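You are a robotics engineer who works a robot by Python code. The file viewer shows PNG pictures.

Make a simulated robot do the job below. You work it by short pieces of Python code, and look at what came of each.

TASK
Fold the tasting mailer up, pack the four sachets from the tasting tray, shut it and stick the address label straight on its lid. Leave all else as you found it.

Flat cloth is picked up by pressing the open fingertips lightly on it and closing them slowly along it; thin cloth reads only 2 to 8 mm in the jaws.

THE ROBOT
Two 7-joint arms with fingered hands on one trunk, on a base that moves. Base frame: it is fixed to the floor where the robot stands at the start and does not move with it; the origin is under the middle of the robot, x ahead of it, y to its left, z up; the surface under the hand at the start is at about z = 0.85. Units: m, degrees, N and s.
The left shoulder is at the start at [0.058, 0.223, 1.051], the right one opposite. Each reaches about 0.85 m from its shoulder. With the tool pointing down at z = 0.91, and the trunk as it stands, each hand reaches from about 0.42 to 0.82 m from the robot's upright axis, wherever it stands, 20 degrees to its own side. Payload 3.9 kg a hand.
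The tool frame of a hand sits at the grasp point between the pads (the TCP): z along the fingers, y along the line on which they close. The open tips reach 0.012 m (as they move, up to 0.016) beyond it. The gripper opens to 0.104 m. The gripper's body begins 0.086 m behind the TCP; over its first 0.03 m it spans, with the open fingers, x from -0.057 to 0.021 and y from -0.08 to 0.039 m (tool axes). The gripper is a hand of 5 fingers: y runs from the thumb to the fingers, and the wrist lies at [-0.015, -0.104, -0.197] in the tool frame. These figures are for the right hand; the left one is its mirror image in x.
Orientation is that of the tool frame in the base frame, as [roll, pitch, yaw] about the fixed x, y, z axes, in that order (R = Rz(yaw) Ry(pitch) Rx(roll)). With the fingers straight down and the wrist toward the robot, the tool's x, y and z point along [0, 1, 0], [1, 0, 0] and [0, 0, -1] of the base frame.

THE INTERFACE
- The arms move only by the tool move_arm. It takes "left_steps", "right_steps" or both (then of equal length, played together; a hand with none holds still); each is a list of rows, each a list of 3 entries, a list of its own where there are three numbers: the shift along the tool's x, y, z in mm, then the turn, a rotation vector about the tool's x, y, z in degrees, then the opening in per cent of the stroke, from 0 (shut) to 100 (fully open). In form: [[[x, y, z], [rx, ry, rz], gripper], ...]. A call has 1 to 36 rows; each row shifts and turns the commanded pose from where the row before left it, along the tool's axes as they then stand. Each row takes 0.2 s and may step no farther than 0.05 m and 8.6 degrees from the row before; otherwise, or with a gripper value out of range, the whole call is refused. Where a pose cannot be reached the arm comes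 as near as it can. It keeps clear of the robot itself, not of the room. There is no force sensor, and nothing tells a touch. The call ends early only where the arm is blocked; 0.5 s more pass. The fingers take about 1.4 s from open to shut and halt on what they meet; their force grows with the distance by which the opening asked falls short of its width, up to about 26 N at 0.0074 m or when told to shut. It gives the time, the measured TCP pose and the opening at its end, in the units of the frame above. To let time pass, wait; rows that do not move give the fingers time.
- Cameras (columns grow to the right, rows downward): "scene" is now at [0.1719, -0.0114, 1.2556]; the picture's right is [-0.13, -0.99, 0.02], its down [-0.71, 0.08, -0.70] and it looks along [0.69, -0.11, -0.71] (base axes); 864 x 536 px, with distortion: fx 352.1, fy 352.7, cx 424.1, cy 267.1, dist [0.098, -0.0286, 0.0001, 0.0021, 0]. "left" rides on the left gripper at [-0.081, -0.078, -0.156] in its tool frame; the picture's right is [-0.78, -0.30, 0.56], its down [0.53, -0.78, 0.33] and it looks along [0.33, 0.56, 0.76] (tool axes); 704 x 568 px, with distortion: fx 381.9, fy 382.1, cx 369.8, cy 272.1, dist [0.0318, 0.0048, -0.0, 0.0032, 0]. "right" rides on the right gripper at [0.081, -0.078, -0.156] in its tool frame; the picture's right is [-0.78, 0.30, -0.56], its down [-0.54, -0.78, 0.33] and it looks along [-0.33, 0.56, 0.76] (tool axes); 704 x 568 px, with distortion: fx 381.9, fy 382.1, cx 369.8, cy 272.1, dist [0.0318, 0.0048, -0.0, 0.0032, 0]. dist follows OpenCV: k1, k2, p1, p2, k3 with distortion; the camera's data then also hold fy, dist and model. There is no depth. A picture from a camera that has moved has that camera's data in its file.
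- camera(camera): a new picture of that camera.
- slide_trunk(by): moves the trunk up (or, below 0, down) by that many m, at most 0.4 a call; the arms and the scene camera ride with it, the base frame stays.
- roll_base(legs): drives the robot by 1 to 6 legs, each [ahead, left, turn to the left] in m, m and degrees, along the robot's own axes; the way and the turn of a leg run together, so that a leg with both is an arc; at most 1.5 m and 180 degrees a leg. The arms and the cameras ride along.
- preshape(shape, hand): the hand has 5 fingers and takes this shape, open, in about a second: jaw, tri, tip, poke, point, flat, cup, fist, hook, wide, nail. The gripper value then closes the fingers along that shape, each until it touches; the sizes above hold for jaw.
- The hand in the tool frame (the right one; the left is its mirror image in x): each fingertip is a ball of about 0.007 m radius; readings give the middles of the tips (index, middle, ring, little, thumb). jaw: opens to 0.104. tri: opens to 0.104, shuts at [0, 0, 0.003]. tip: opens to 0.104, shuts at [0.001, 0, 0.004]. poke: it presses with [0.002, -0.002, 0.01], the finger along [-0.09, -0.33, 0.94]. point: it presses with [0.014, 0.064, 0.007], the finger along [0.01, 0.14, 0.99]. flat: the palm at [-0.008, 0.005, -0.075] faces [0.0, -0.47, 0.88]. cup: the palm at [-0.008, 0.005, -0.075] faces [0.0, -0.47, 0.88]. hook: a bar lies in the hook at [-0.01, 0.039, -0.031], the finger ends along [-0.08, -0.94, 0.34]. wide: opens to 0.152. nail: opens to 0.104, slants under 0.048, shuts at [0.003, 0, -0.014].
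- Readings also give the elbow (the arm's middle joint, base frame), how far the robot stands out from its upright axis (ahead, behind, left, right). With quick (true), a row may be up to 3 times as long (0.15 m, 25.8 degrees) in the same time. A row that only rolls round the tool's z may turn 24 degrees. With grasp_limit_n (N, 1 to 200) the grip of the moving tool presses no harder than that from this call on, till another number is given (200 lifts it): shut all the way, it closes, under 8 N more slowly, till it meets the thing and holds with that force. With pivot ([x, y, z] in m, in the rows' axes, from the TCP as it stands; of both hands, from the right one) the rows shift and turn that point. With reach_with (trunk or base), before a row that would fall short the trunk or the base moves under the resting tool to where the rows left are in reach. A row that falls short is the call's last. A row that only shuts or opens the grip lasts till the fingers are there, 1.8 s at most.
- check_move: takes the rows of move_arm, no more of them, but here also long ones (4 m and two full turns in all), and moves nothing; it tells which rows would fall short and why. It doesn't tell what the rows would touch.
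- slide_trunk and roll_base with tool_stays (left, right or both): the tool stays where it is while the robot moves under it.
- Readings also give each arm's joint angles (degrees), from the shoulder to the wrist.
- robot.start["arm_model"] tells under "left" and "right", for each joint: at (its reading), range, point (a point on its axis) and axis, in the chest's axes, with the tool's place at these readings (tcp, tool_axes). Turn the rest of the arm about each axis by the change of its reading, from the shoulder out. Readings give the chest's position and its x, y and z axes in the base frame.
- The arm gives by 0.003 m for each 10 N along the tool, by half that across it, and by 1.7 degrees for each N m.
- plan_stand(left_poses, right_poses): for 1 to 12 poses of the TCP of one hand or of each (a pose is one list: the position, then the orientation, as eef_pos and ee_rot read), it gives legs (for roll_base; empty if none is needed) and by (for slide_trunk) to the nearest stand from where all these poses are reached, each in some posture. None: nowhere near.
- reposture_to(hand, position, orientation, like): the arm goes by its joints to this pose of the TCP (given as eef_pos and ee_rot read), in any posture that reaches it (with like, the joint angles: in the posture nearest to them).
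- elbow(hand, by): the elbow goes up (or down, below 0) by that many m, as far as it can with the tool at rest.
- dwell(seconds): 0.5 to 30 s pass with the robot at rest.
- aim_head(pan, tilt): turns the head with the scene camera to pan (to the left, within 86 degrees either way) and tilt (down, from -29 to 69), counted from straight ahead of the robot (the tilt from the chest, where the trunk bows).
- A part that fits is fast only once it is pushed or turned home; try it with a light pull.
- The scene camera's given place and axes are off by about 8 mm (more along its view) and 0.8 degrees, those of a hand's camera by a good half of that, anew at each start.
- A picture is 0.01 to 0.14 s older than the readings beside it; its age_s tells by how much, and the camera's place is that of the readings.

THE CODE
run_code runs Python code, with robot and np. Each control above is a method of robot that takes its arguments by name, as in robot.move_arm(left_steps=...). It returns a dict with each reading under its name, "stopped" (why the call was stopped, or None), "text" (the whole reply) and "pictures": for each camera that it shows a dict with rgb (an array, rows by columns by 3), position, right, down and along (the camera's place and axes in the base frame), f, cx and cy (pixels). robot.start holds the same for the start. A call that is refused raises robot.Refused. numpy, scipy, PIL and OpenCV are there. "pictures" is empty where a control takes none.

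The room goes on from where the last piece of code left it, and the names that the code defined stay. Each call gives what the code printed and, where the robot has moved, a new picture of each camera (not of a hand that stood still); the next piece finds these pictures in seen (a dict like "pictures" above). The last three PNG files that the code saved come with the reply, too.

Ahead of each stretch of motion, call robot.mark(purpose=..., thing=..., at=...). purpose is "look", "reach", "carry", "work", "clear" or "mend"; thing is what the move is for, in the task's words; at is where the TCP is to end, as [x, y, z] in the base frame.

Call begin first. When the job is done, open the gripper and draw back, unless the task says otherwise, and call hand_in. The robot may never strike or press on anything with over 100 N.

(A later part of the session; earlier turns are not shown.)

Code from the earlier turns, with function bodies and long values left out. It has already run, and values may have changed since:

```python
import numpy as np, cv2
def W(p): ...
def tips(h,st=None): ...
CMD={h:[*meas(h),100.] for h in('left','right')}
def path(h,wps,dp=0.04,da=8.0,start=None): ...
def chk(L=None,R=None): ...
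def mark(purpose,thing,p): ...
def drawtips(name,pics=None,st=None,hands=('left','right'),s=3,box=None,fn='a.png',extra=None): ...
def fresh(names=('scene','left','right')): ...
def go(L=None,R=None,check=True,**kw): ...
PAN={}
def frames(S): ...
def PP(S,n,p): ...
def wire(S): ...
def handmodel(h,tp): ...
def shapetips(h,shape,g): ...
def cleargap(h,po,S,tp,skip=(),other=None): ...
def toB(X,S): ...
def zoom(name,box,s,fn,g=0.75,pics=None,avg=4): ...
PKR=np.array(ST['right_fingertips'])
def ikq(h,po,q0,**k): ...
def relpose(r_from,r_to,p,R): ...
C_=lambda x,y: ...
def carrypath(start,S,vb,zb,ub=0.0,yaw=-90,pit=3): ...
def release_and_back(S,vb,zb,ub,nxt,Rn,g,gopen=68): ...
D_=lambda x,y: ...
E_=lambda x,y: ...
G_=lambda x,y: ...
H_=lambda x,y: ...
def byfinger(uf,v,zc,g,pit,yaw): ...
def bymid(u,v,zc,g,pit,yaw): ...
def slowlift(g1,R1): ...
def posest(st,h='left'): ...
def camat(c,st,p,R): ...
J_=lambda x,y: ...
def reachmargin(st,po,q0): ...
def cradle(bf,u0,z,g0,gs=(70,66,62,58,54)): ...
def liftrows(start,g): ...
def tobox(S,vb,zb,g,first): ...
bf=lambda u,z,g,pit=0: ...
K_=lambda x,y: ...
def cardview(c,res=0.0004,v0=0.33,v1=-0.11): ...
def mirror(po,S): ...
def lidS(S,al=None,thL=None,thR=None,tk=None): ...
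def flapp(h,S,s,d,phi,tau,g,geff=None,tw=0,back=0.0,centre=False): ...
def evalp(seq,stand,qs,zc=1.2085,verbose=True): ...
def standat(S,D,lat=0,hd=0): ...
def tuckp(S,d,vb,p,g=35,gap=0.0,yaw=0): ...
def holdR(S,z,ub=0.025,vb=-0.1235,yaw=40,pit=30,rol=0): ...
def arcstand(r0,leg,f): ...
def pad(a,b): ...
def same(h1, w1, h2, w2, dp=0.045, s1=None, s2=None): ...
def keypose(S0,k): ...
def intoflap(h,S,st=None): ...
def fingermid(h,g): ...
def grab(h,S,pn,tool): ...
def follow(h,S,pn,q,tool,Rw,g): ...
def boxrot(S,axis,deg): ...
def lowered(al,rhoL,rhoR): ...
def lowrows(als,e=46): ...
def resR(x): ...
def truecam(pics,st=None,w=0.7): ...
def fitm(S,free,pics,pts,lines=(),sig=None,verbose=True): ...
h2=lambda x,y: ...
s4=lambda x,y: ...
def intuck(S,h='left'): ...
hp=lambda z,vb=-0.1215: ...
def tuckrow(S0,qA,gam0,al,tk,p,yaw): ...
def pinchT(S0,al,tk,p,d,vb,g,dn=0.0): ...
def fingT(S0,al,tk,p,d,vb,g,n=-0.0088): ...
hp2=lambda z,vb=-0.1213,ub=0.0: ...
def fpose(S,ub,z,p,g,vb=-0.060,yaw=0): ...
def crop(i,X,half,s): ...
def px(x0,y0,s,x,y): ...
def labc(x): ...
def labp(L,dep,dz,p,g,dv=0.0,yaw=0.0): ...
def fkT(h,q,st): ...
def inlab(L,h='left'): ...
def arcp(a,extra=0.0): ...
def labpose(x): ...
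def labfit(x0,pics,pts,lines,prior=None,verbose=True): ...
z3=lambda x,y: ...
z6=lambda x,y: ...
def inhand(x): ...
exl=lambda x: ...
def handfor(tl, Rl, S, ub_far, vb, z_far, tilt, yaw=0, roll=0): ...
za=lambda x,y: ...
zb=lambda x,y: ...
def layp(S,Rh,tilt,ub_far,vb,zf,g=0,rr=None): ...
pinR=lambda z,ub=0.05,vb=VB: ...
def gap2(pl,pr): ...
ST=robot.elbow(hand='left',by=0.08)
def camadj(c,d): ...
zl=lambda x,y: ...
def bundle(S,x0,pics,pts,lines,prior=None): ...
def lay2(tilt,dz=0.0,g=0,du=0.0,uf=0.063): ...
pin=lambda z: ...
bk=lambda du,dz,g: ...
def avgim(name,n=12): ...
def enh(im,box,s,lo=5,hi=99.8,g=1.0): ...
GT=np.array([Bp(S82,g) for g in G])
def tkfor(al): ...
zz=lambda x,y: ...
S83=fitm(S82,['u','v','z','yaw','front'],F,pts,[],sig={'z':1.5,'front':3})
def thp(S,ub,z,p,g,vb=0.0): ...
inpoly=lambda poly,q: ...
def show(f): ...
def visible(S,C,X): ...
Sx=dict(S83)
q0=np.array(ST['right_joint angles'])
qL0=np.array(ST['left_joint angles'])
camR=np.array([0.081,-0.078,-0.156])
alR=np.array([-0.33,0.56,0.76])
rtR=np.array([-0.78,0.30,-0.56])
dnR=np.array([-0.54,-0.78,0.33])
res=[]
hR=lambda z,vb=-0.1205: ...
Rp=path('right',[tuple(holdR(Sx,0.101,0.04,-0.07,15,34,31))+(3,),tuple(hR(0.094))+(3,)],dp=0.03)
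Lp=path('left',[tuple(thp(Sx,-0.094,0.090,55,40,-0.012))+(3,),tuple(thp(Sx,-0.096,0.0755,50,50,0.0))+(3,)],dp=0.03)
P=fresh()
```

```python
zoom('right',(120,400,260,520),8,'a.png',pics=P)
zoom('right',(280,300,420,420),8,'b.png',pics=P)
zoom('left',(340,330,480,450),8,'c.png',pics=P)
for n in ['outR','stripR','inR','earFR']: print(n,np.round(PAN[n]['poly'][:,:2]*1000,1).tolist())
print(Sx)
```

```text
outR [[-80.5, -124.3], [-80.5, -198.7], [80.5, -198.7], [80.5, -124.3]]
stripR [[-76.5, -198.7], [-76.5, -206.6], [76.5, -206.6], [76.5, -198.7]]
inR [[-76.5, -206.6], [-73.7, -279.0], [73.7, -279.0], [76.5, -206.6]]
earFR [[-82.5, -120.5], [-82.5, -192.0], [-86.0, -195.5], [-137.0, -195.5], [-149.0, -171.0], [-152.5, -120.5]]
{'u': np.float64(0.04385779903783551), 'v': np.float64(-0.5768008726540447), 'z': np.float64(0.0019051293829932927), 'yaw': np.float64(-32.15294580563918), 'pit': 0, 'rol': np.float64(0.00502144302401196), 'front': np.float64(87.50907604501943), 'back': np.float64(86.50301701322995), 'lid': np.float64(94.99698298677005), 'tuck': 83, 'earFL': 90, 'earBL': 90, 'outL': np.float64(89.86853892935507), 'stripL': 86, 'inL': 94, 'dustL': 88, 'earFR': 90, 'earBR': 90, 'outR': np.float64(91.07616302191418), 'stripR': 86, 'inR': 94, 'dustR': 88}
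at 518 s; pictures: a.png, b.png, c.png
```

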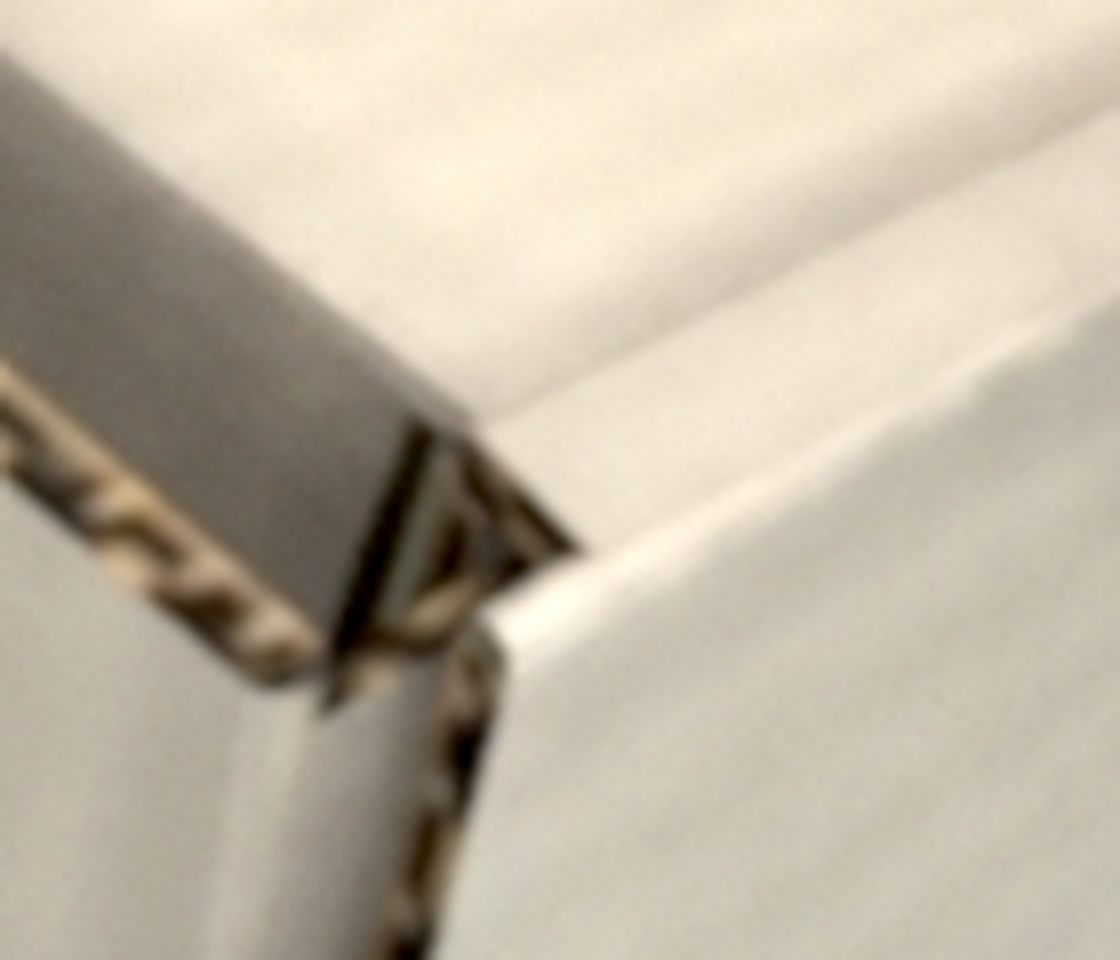

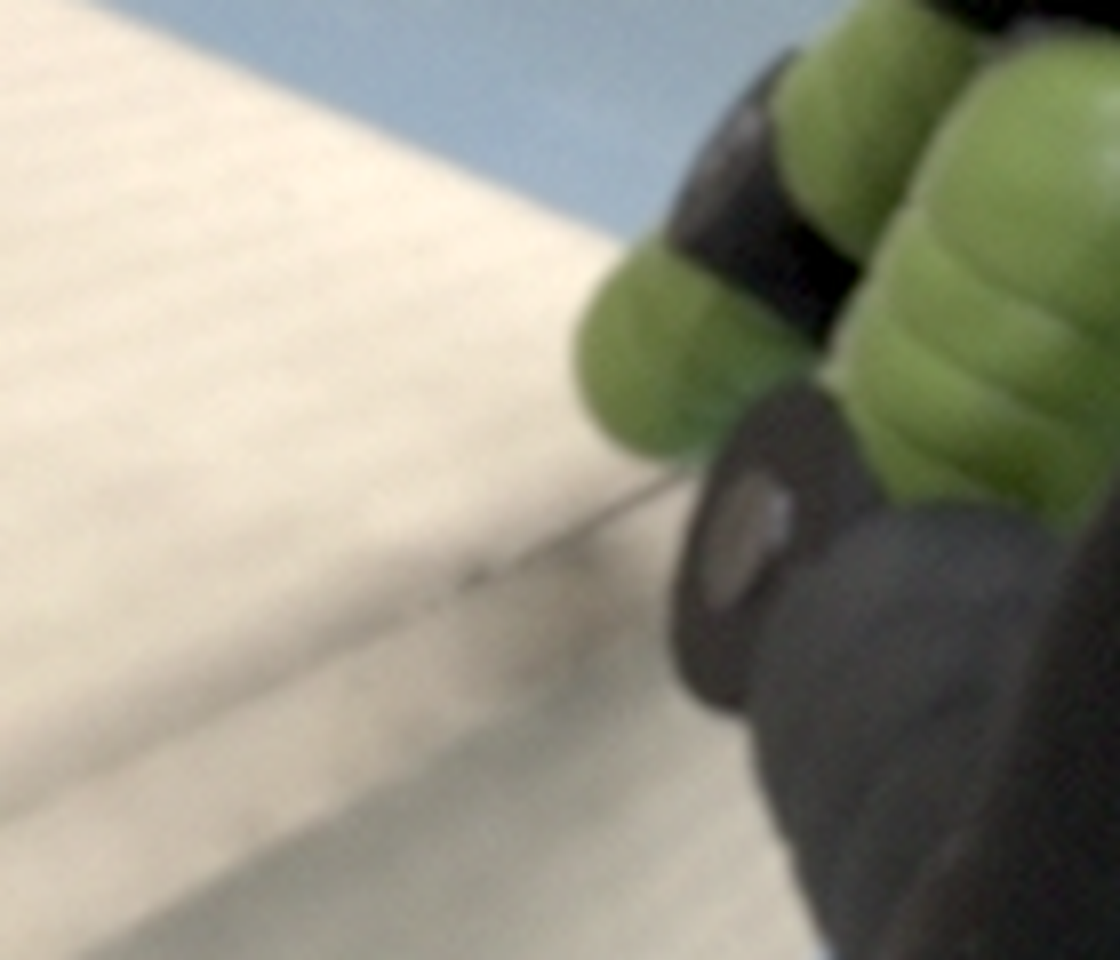

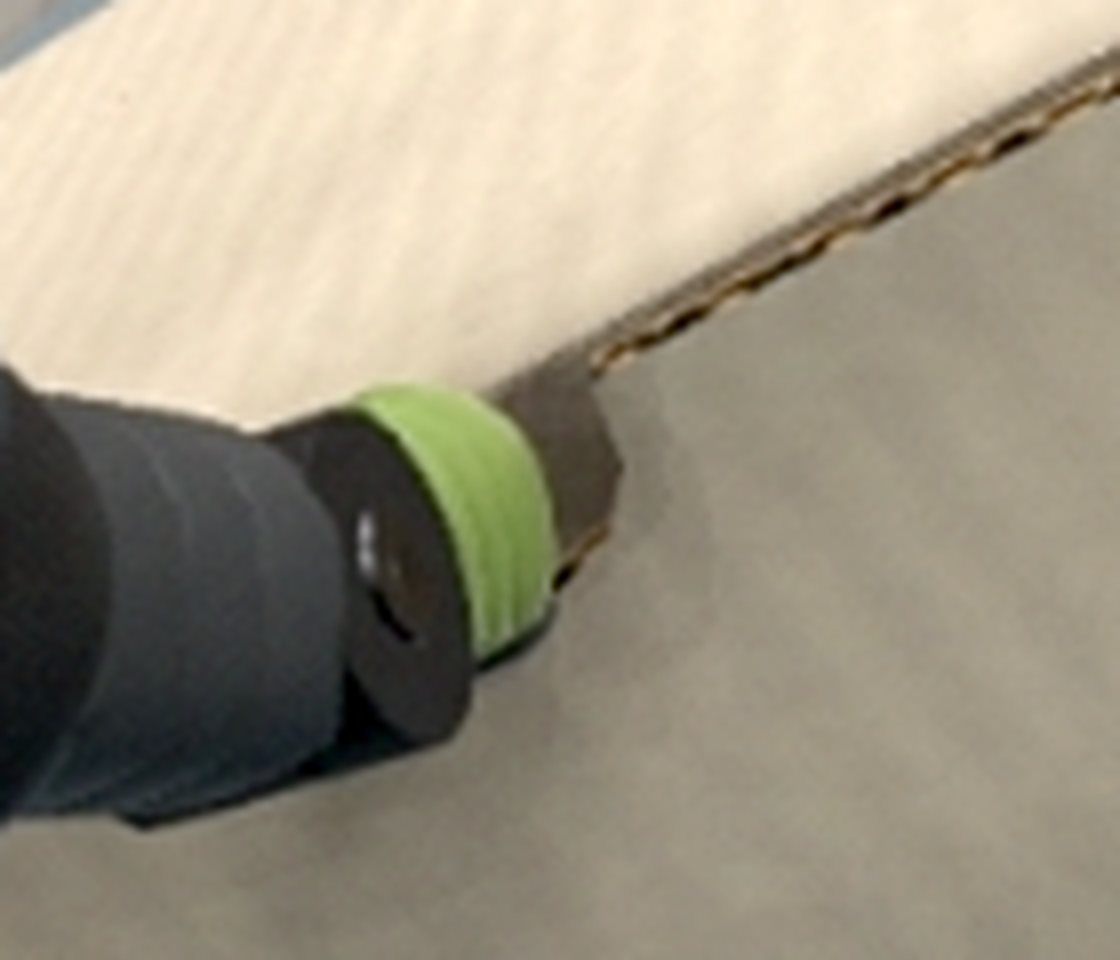

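```python
ptsR=[('right','stripR',[-0.0765,-0.2066,0],(178.7,453.1)),('right','stripR',[-0.0765,-0.1987,0],(193.7,468.7)),('right','outR',[-0.0805,-0.1987,-0.0014],(183.7,481.9)),('right','lid',[0.154,0.112,0],(161,243))]
linR=[('right','outR',[-0.0805,-0.1987,-0.0014],[0.0805,-0.1987,-0.0014],(292.5,418.7)),('right','outR',[-0.0805,-0.1987,-0.0014],[0.0805,-0.1987,-0.0014],(355,385)),
('right','lid',[0.154,-0.112,0],[0.154,0.112,0],(292.5,300.6)),('right','lid',[0.154,-0.112,0],[0.154,0.112,0],(357.5,330))]
SR=fitm(Sx,['u','v','z','yaw'],{'right':P['right']},ptsR,linR,sig={'u':6,'v':6,'z':2,'yaw':1})
print('finger in box (right fit)',np.round(toB(W(tips('right')[0]),SR)*1000,1),' (Sx)',np.round(toB(W(tips('right')[0]),Sx)*1000,1))
ptsL=[('left','front',[-0.155,-0.011,-0.0014],(340+592/8,330+378/8)),('left','front',[-0.147,-0.008,-0.0014],(340+612/8,330+535/8)),('left','front',[-0.155,0.12,-0.0014],(463/2,948/2)),('left','outR',[-0.0805,-0.1987,0],(1318/2,473/2)),('left','lid',[0.154,-0.112,0],(1095/2,417/2))]
SL=fitm(Sx,['u','v','z','yaw'],{'left':P['left']},ptsL,[],sig={'u':6,'v':6,'z':2,'yaw':1})
print('thumb in box (left fit)',np.round(toB(W(tips('left')[4]),SL)*1000,1),' (Sx)',np.round(toB(W(tips('left')[4]),Sx)*1000,1))
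for n,q in [('front',[-0.155,0,0]),('front',[-0.144,0,0]),('tuck',[0.309,0,0]),('tuck',[0.32,0,0]),('stripR',[0.02,-0.1987,0]),('stripR',[0.02,-0.2066,0])]: print(n,q,np.round(toB(W(PP(SL,n,q)),SL)*1000,1))
```

```text
[-3.4, 1.2, 1.4, 2.1, 1.8, -0.3, 3.1, 0.4, 1.7, 4.9, -0.3, -0.7]
{'u': (0.0456, 1.6), 'v': (-0.5772, 1.1), 'z': (0.002, 1.2), 'yaw': (-31.4, 0.5)}
finger in box (right fit) [  16.  -122.9   94.5]  (Sx) [  19.4 -122.    94.5]
[-1.9, -2.4, 0.4, -6.3, -1.2, 0.6, 2.2, 4.1, -1.1, 1.4]
{'u': (0.0442, 1.3), 'v': (-0.577, 0.8), 'z': (0.001, 0.8), 'yaw': (-32.8, 0.5)}
thumb in box (left fit) [-93.8  -3.   77.3]  (Sx) [-93.4  -1.9  77.3]
front [-0.155, 0, 0] [-83.   -0.   76.2]
front [-0.144, 0, 0] [-82.5  -0.   65.2]
tuck [0.309, 0, 0] [-70.2  -0.   71.6]
tuck [0.32, 0, 0] [-71.2  -0.   60.6]
stripR [0.02, -0.1987, 0] [  20.  -122.9   75.3]
stripR [0.02, -0.2066, 0] [  20.  -115.    75.7]
at 518 s; pictures: none, as the robot has not moved
```

```python
dth=np.array([-0.0022,0.0026,-0.0016])
def tp_(ub,z,p=50,g=50,vb=0.0): return thp(Sx,ub+dth[0],z+dth[2],p,g,vb+dth[1])
Rp=path('right',[tuple(hR(0.087,-0.1188))+(1,),tuple(hR(0.0765,-0.1188))+(2,)])
Lp=path('left',[tuple(tp_(-0.090,0.0738))+(2,),tuple(tp_(-0.082,0.0738))+(2,),tuple(tp_(-0.0765,0.0738))+(2,)])
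mark('mend','mailer lid (raise it a little to find the address label)',tp_(-0.0745,0.100)[0])
go(L=Lp,R=Rp,grasp_limit_n=200)
print(np.round(toB(W(tips('left')[4]),SL)*1000,1),np.round(toB(W(tips('right')[0]),SR)*1000,1))
P=fresh()
zoom('left',(320,310,500,460),6,'a.png',pics=P,avg=1)
```

```text
t 519.8
left jaw p [-0.0058 -0.5439  0.1009] err mm [-1.3 -0.6  1. ] rot [0.2 0.3 0. ] w 0.0524 elbow [-0.11 -0.12  0.14] q [47.0, 14.6, -74.9, 95.5, -37.5, -74.9, 84.1]
   tips tool [[-5.7, 33.0, 3.9], [11.0, 32.9, 3.9], [26.9, 33.0, 0.9], [42.6, 36.1, -11.9], [1.9, -35.7, 2.0]]
   tips bench [[11.7, -561.7, 123.6], [20.5, -547.5, 123.5], [27.1, -532.8, 125.6], [28.8, -515.4, 136.3], [-23.0, -530.8, 72.3]]
right poke p [-0.0051 -0.6928  0.0833] err mm [-1.1 -1.3  6.1] rot [-0.2  0.2 -0.2] w 0.0001 elbow [-0.49 -0.64  0.13] q [38.3, 25.3, -29.5, 63.9, 124.5, -30.7, -68.7]
   tips tool [[1.4, 2.7, 4.2], [-8.6, -3.6, -46.6], [-25.1, -7.0, -54.8], [-36.8, -9.7, -62.5], [6.6, -2.7, -41.0]]
   tips bench [[-0.4, -690.6, 83.4], [-40.9, -715.6, 104.6], [-46.7, -733.1, 101.3], [-52.4, -746.1, 99.8], [-38.5, -699.7, 107.1]]
[-81.5   2.4  72.3] [  19.7 -120.8   83.4]
at 520 s; pictures: scene, right, left, a.png
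```

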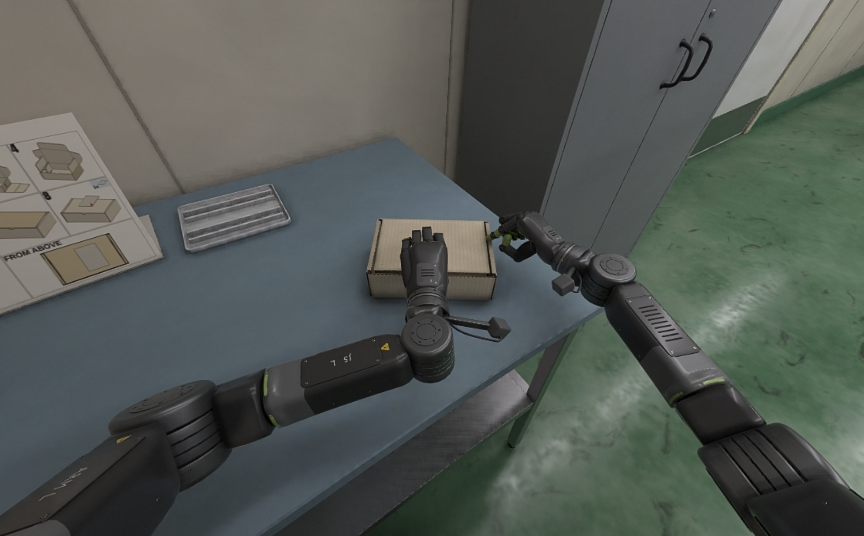

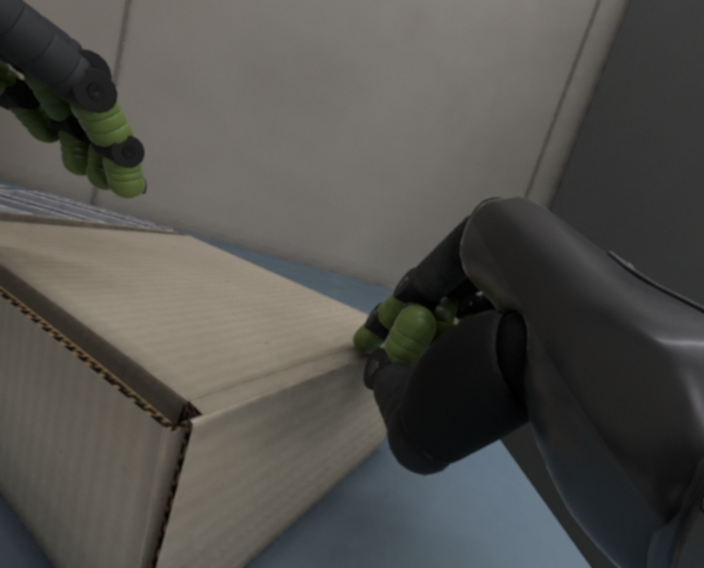

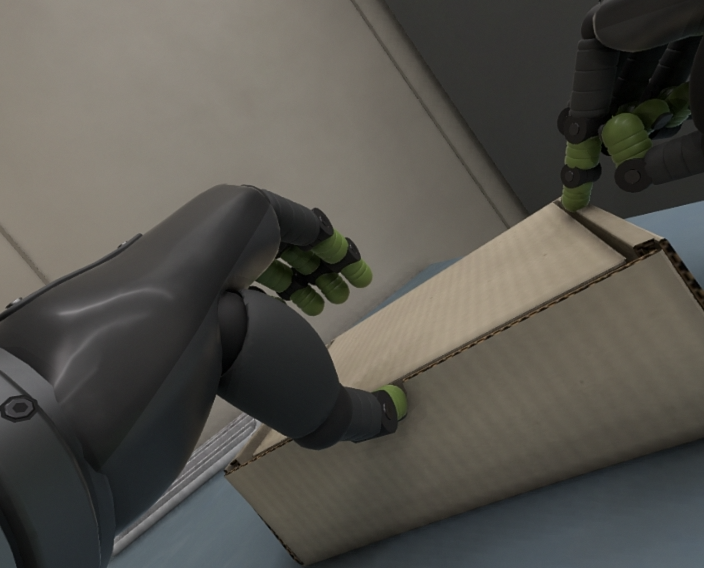

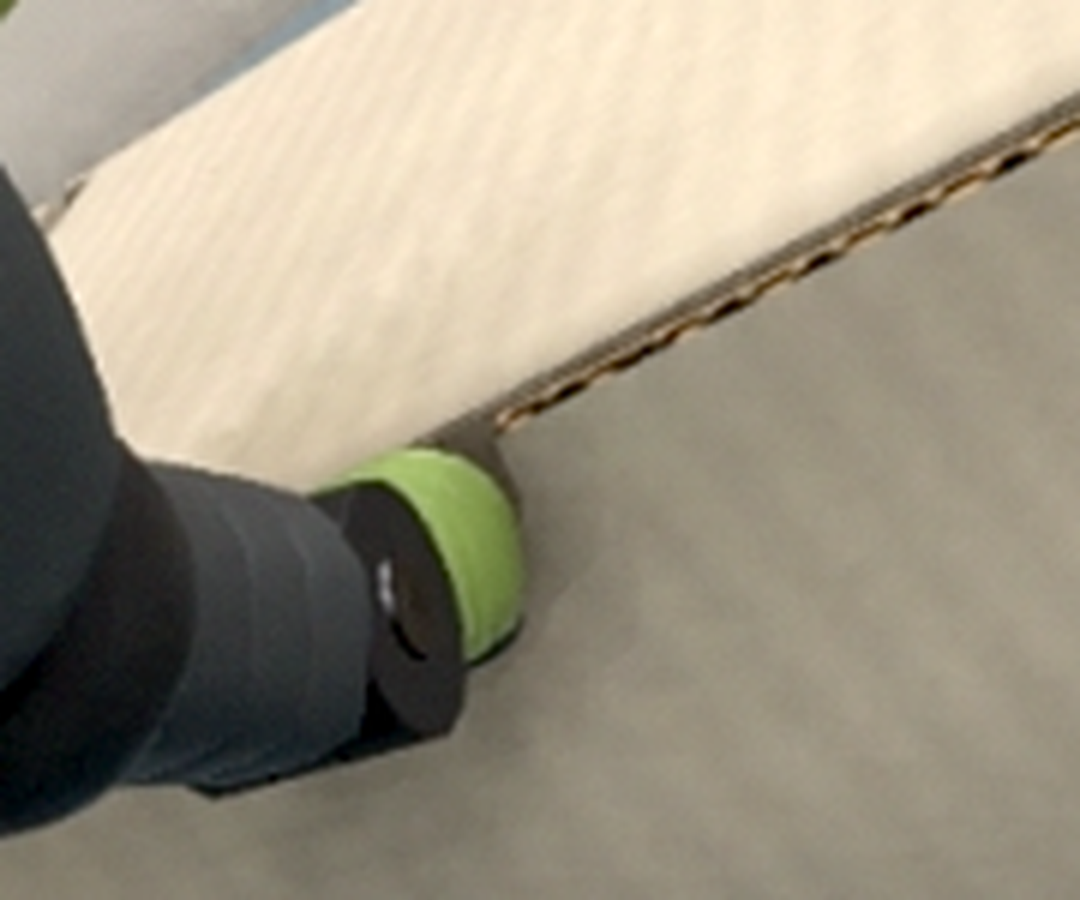

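```python
drawtips('left',pics=P,s=2,fn='a.png',extra=wire(SL))
zoom('left',(620,215,704,300),10,'b.png',pics=P)
zoom('left',(200,420,330,568),7,'c.png',pics=P)
```

```text
at 520 s; pictures: a.png, b.png, c.png
```

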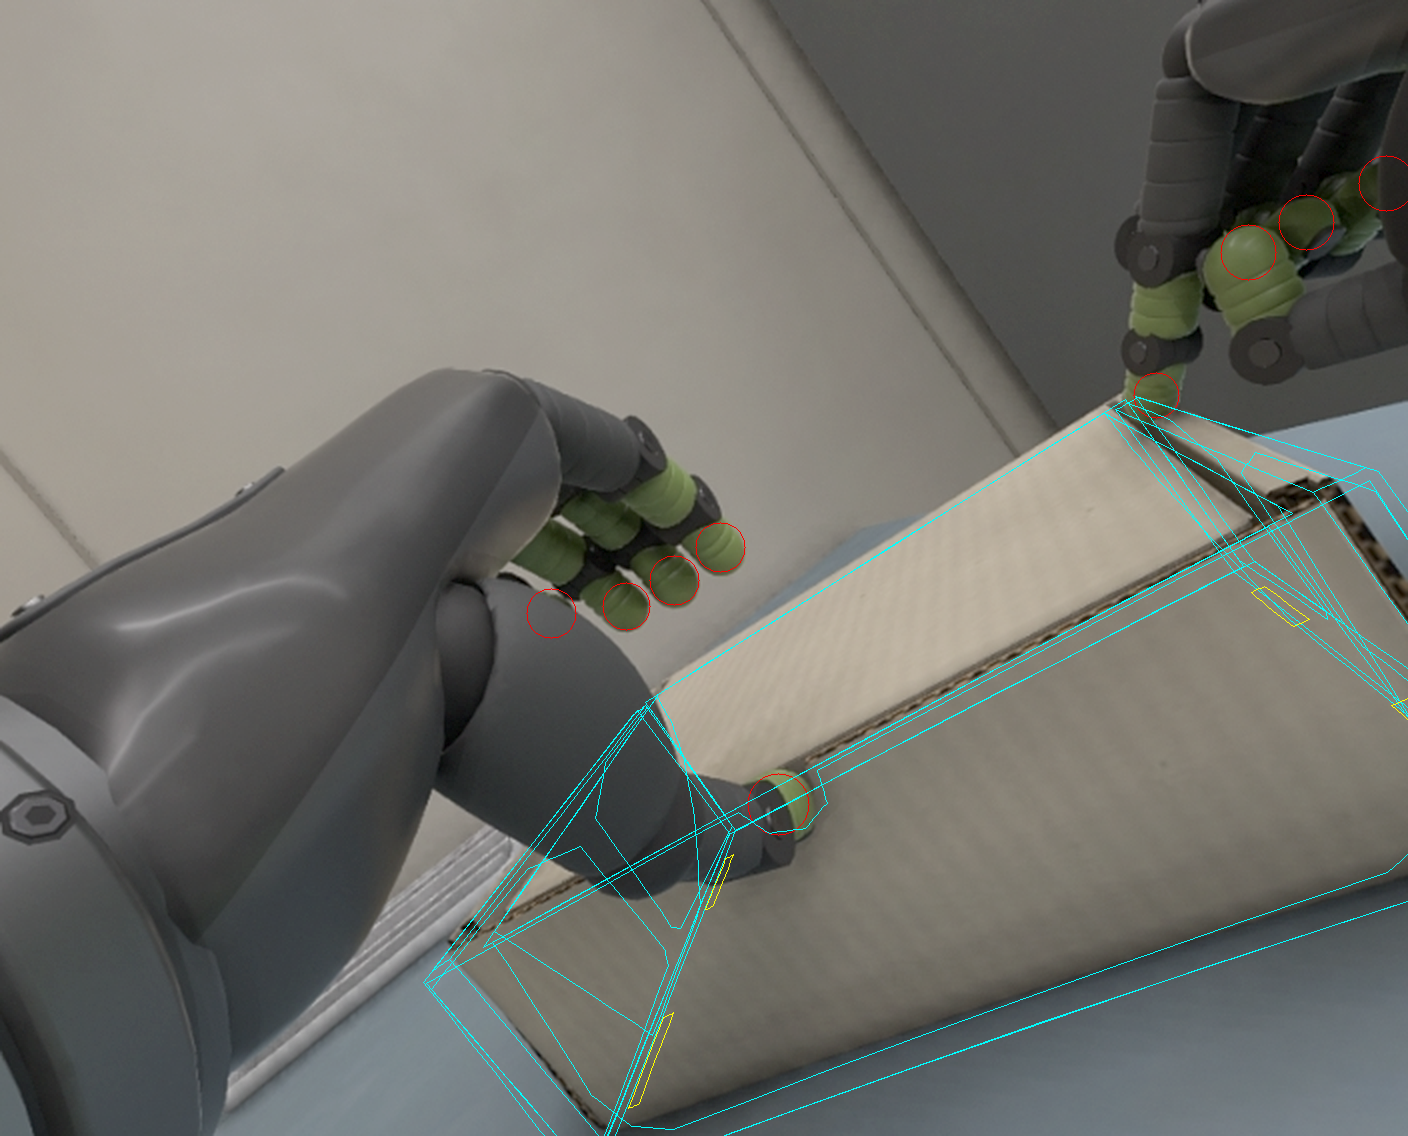

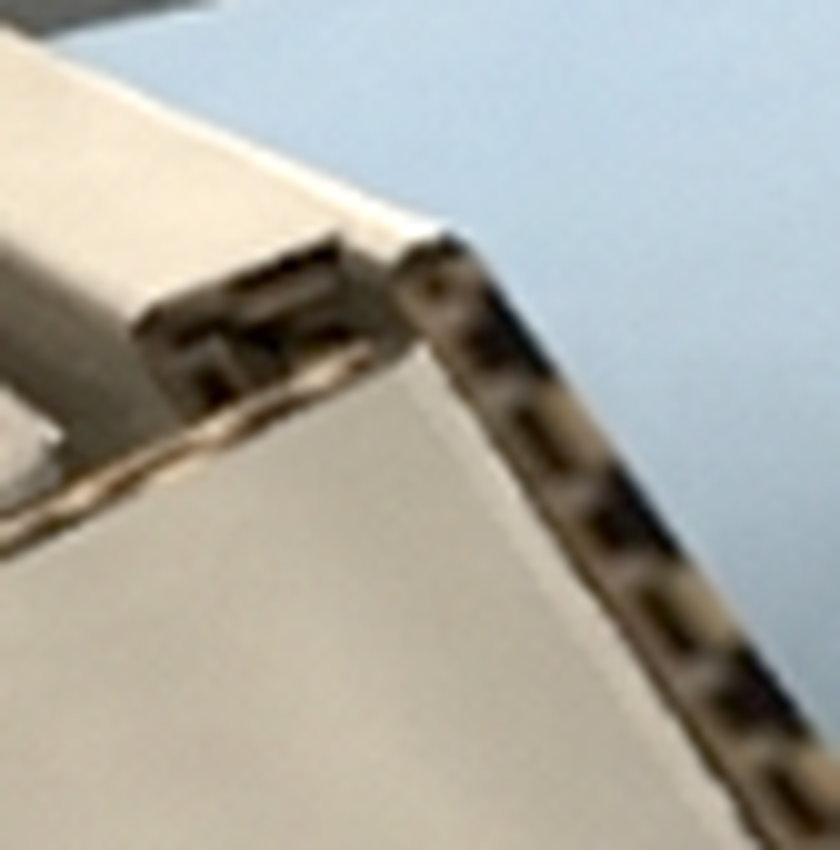

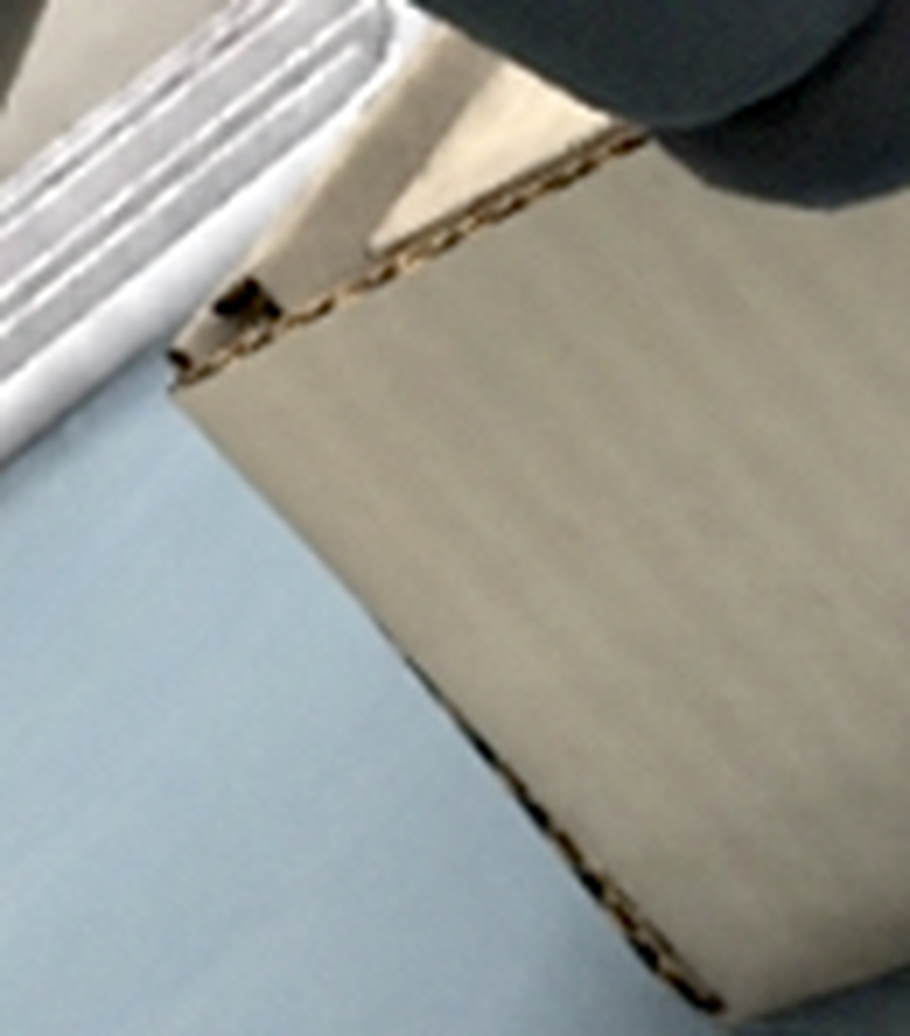

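```python
ptsL=[('left','front',[-0.155,-0.011,-0.0014],(320+497/6,310+432/6)),('left','front',[-0.155,0.12,-0.0014],(200+172/7,420+392/7)),('left','front',[-0.155,-0.12,-0.0014],(620+420/10,215+345/10)),
('left','outR',[-0.0805,-0.1987,0],(620+440/10,215+245/10)),('left','lid',[0.154,-0.112,0],(1117/2,402/2)),('left','front',[-0.080,0.12,-0.0014],(200+725/7,420+1020/7)),
('left','lid',[0.309,-0.112,-0.0014],(620+60/10,215+432/10)),('left','lid',[0.309,0.112,-0.0014],(200+372/7,420+245/7)),('left','stripR',[-0.0765,-0.2066,-0.0014],(620+135/10,215+320/10))]
SL2=fitm(SL,['u','v','z','yaw','front','lid','back'],{'left':P['left']},ptsL,[],sig={'u':16,'v':16,'z':2,'yaw':4,'front':3,'lid':3,'back':2})
print('thumb in box',np.round(toB(W(tips('left')[4]),SL2)*1000,1))
R_,t_=frames(SL2)['front']; print('thumb in front frame',np.round((tips('left')[4]-t_)@R_*1000,1))
for n,q in [('front',[-0.155,0,0]),('front',[-0.144,0,0]),('tuck',[0.309,0,0]),('lid',[0.154,0,0])]: print(n,q,np.round(toB(W(PP(SL2,n,q)),SL2)*1000,1))
print('right finger',np.round(toB(W(tips('right')[0]),SL2)*1000,1))
drawtips('left',pics=P,s=2,fn='a.png',extra=wire(SL2))
```

```text
[-1.0, -1.0, -1.6, -1.2, 0.7, -0.6, 1.1, 2.0, -4.4, 1.9, 1.0, -1.1, 0.6, 0.4, -0.9, -0.9, 0.3, 0.2]
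{'u': (0.0542, 1.1), 'v': (-0.5826, 0.7), 'z': (0.0006, 0.6), 'yaw': (-35.6, 0.4), 'front': (85.7, 0.9), 'lid': (95.4, 1.3), 'back': (86.4, 1.1)}
thumb in box [-92.9  -2.8  72.3]
thumb in front frame [-152.2   -2.8   -7.8]
front [-0.155, 0, 0] [-85.4  -0.   75.7]
front [-0.144, 0, 0] [-84.5  -0.   64.8]
tuck [0.309, 0, 0] [-70.1  -0.   70.3]
lid [0.154, 0, 0] [84.8 -0.  75.3]
right finger [  18.4 -119.5   83.4]
at 520 s; pictures: a.png
```

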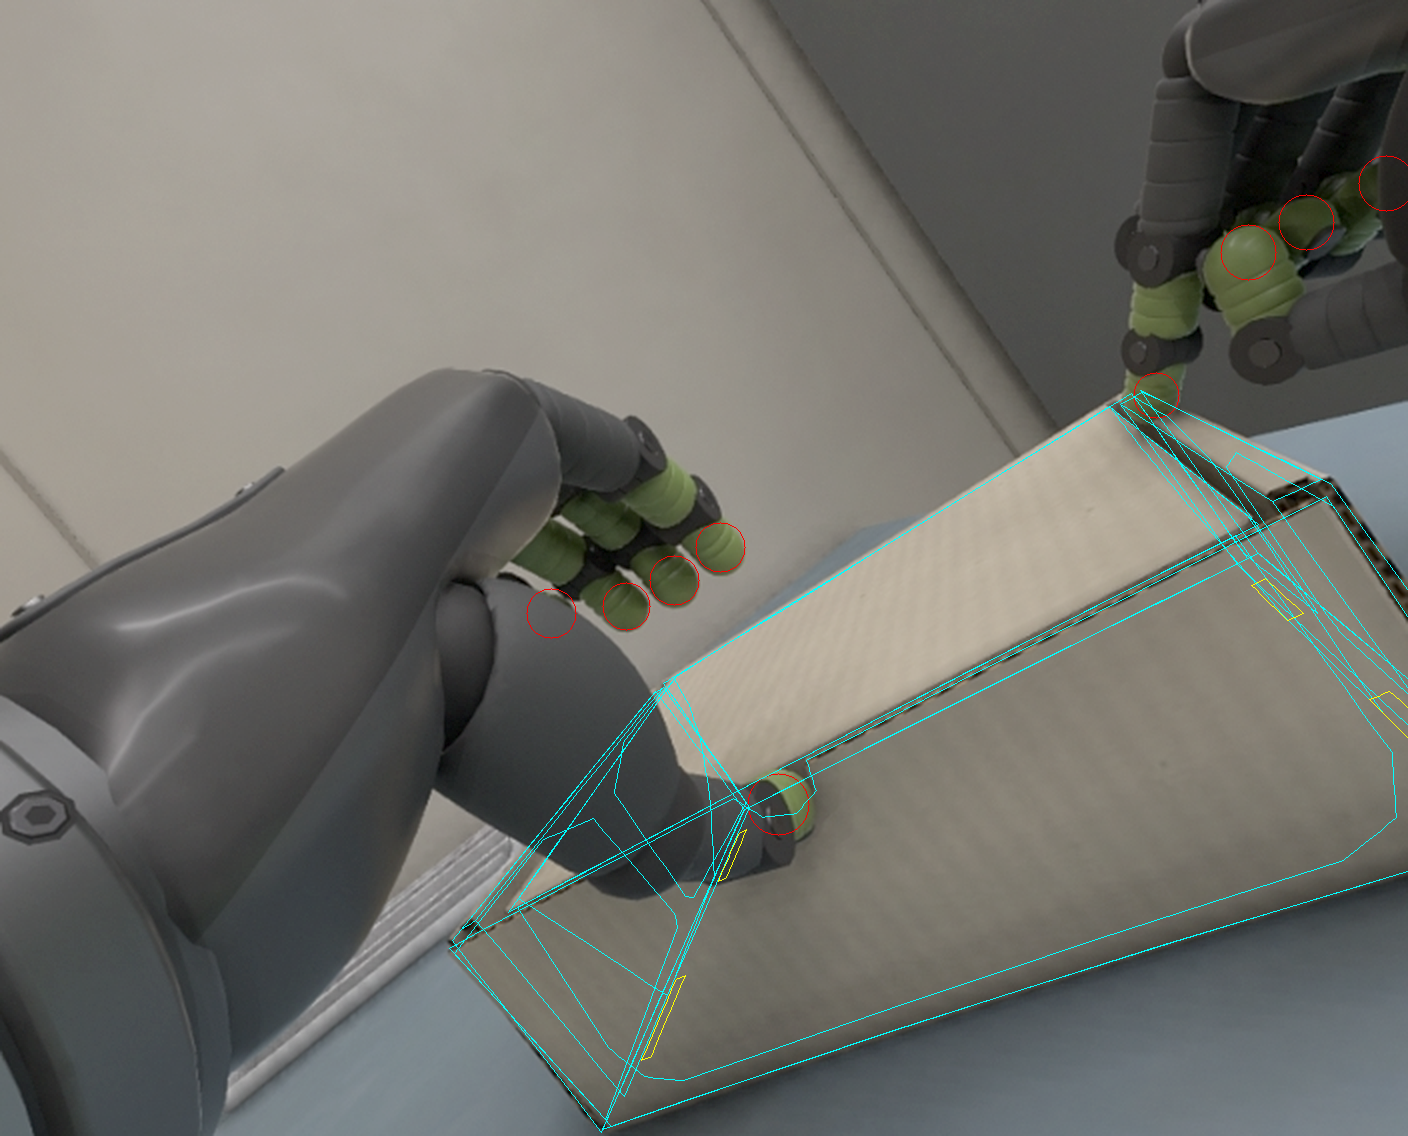

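```python
for g in (40,60,80,100):
    tp=shapetips('left','jaw',g); Pm,r,n=handmodel('left',tp); a=Pm[n=='thumb3']; d=a[-1]-a[0]; print(g,'distal tilt to +y',round(np.degrees(np.arctan2(d[1],d[2])),1),np.round(d*1000,1))
qL0=np.array(ST['left_joint angles'])
for p in (10,20,30):
  for g in (60,80,100):
    po=thp(SL2,-0.078,0.074,p,g,-0.055); q,e,el,wr,mg=ikq('left',po,qL0)
    print(p,g,cleargap('left',po,SL2,'jaw',skip=[('thumb3','tuck'),('thumb3','lid'),('thumb3','front')]),gap2(po,CMD['right']),round(e,1),round(mg),np.round(el,3),np.round(q),np.round(toB(W(po[0]+po[1]@[-0.081,-0.078,-0.156]),SL2),3))
```

```text
40 distal tilt to +y -2.3 [-0.7 -0.9 21.7]
60 distal tilt to +y -8.7 [-0.7 -3.4 22.2]
80 distal tilt to +y -14.9 [-0.7 -6.3 23.6]
100 distal tilt to +y -20.8 [-0.7 -9.8 25.6]
10 60 (4, 'middle3|lid') 49 0.0 26 [-0.093 -0.211  0.227] [ 66.   3. -71.  73.  20. -75.  64.] [-0.144 -0.136  0.223]
10 80 (6, 'middle3|lid') 46 0.0 25 [-0.095 -0.217  0.23 ] [ 67.   2. -70.  70.  20. -74.  63.] [-0.133 -0.136  0.225]
10 100 (9, 'middle3|lid') 45 0.0 24 [-0.098 -0.223  0.233] [ 67.   1. -69.  67.  20. -72.  61.] [-0.123 -0.136  0.226]
20 60 (10, 'thumb2|front') 45 0.0 27 [-0.104 -0.197  0.194] [ 59.   4. -68.  80.   4. -75.  66.] [-0.169 -0.136  0.21 ]
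20 80 (13, 'thumb2|front') 47 0.0 26 [-0.105 -0.202  0.196] [ 60.   3. -67.  78.   4. -74.  65.] [-0.159 -0.136  0.213]
20 100 (17, 'thumb2|front') 49 0.0 26 [-0.104 -0.206  0.203] [ 61.   3. -67.  75.   5. -72.  64.] [-0.149 -0.136  0.216]
30 60 (9, 'thumb2|front') 38 0.0 29 [-0.109 -0.183  0.175] [ 56.   6. -70.  85.  -9. -73.  71.] [-0.191 -0.136  0.192]
30 80 (12, 'thumb2|front') 38 0.0 28 [-0.105 -0.187  0.183] [ 57.   5. -71.  83.  -8. -72.  72.] [-0.182 -0.136  0.197]
30 100 (15, 'thumb2|front') 39 0.0 28 [-0.105 -0.191  0.188] [ 58.   5. -70.  81.  -7. -71.  71.] [-0.173 -0.136  0.202]
at 520 s; pictures: none, as the robot has not moved
```

```python
Lp=path('left',[tuple(thp(SL2,-0.097,0.085,45,56,-0.006))+(2,),tuple(thp(SL2,-0.082,0.093,32,78,-0.040))+(2,),tuple(thp(SL2,-0.0775,0.087,25,88,-0.055))+(2,)],dp=0.03)
for a in Lp: print(cleargap('left',a,SL2,'jaw'),gap2(a,CMD['right']))
mark('mend','mailer lid (raise it a little to find the address label)',Lp[-1][0])
go(L=Lp)
P=fresh()
drawtips('left',pics=P,s=2,fn='a.png',extra=wire(SL2))
drawtips('right',pics=P,s=2,fn='b.png',extra=wire(SL2))
print('thumb in box',np.round(toB(W(tips('left')[4]),SL2)*1000,1))
```

```text
(1, 'thumb3|front') 83
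(6, 'thumb3|front') 89
(4, 'thumb3|front') 71
(9, 'thumb3|front') 61
(7, 'thumb3|front') 56
(6, 'thumb3|front') 53
t 521.7
left jaw p [-0.001  -0.611   0.1112] err mm [ 0.9 -0.9 -0.4] rot [ 0.1  0.1 -0.1] w 0.093 elbow [-0.11 -0.2   0.19] q [58.5, 3.3, -65.5, 81.0, -2.1, -74.5, 65.0]
   tips tool [[-6.1, 52.5, 4.1], [11.6, 53.4, 4.0], [27.1, 54.4, 0.8], [42.4, 48.8, -15.3], [0.2, -54.7, 2.9]]
   tips bench [[35.6, -644.6, 129.6], [46.5, -630.7, 130.1], [55.1, -617.8, 133.4], [54.3, -598.5, 145.7], [-40.3, -582.7, 85.5]]
right poke p [-0.0051 -0.6937  0.0845] err mm [-1.2 -2.2  7.3] rot [-0.3  0.2 -0.1] w 0.0001 elbow [-0.49 -0.64  0.13] q [38.3, 25.3, -29.6, 64.1, 124.5, -30.6, -68.6]
   tips tool [[1.7, -0.3, 3.2], [-8.6, -3.6, -46.6], [-25.1, -7.0, -54.8], [-36.8, -9.7, -62.5], [6.6, -2.7, -41.0]]
   tips bench [[-3.2, -691.0, 83.0], [-41.0, -716.5, 105.7], [-46.9, -734.0, 102.4], [-52.6, -747.0, 100.8], [-38.6, -700.7, 108.3]]
thumb in box [-76.8 -55.1  85.5]
at 522 s; pictures: scene, left, a.png, b.png
```

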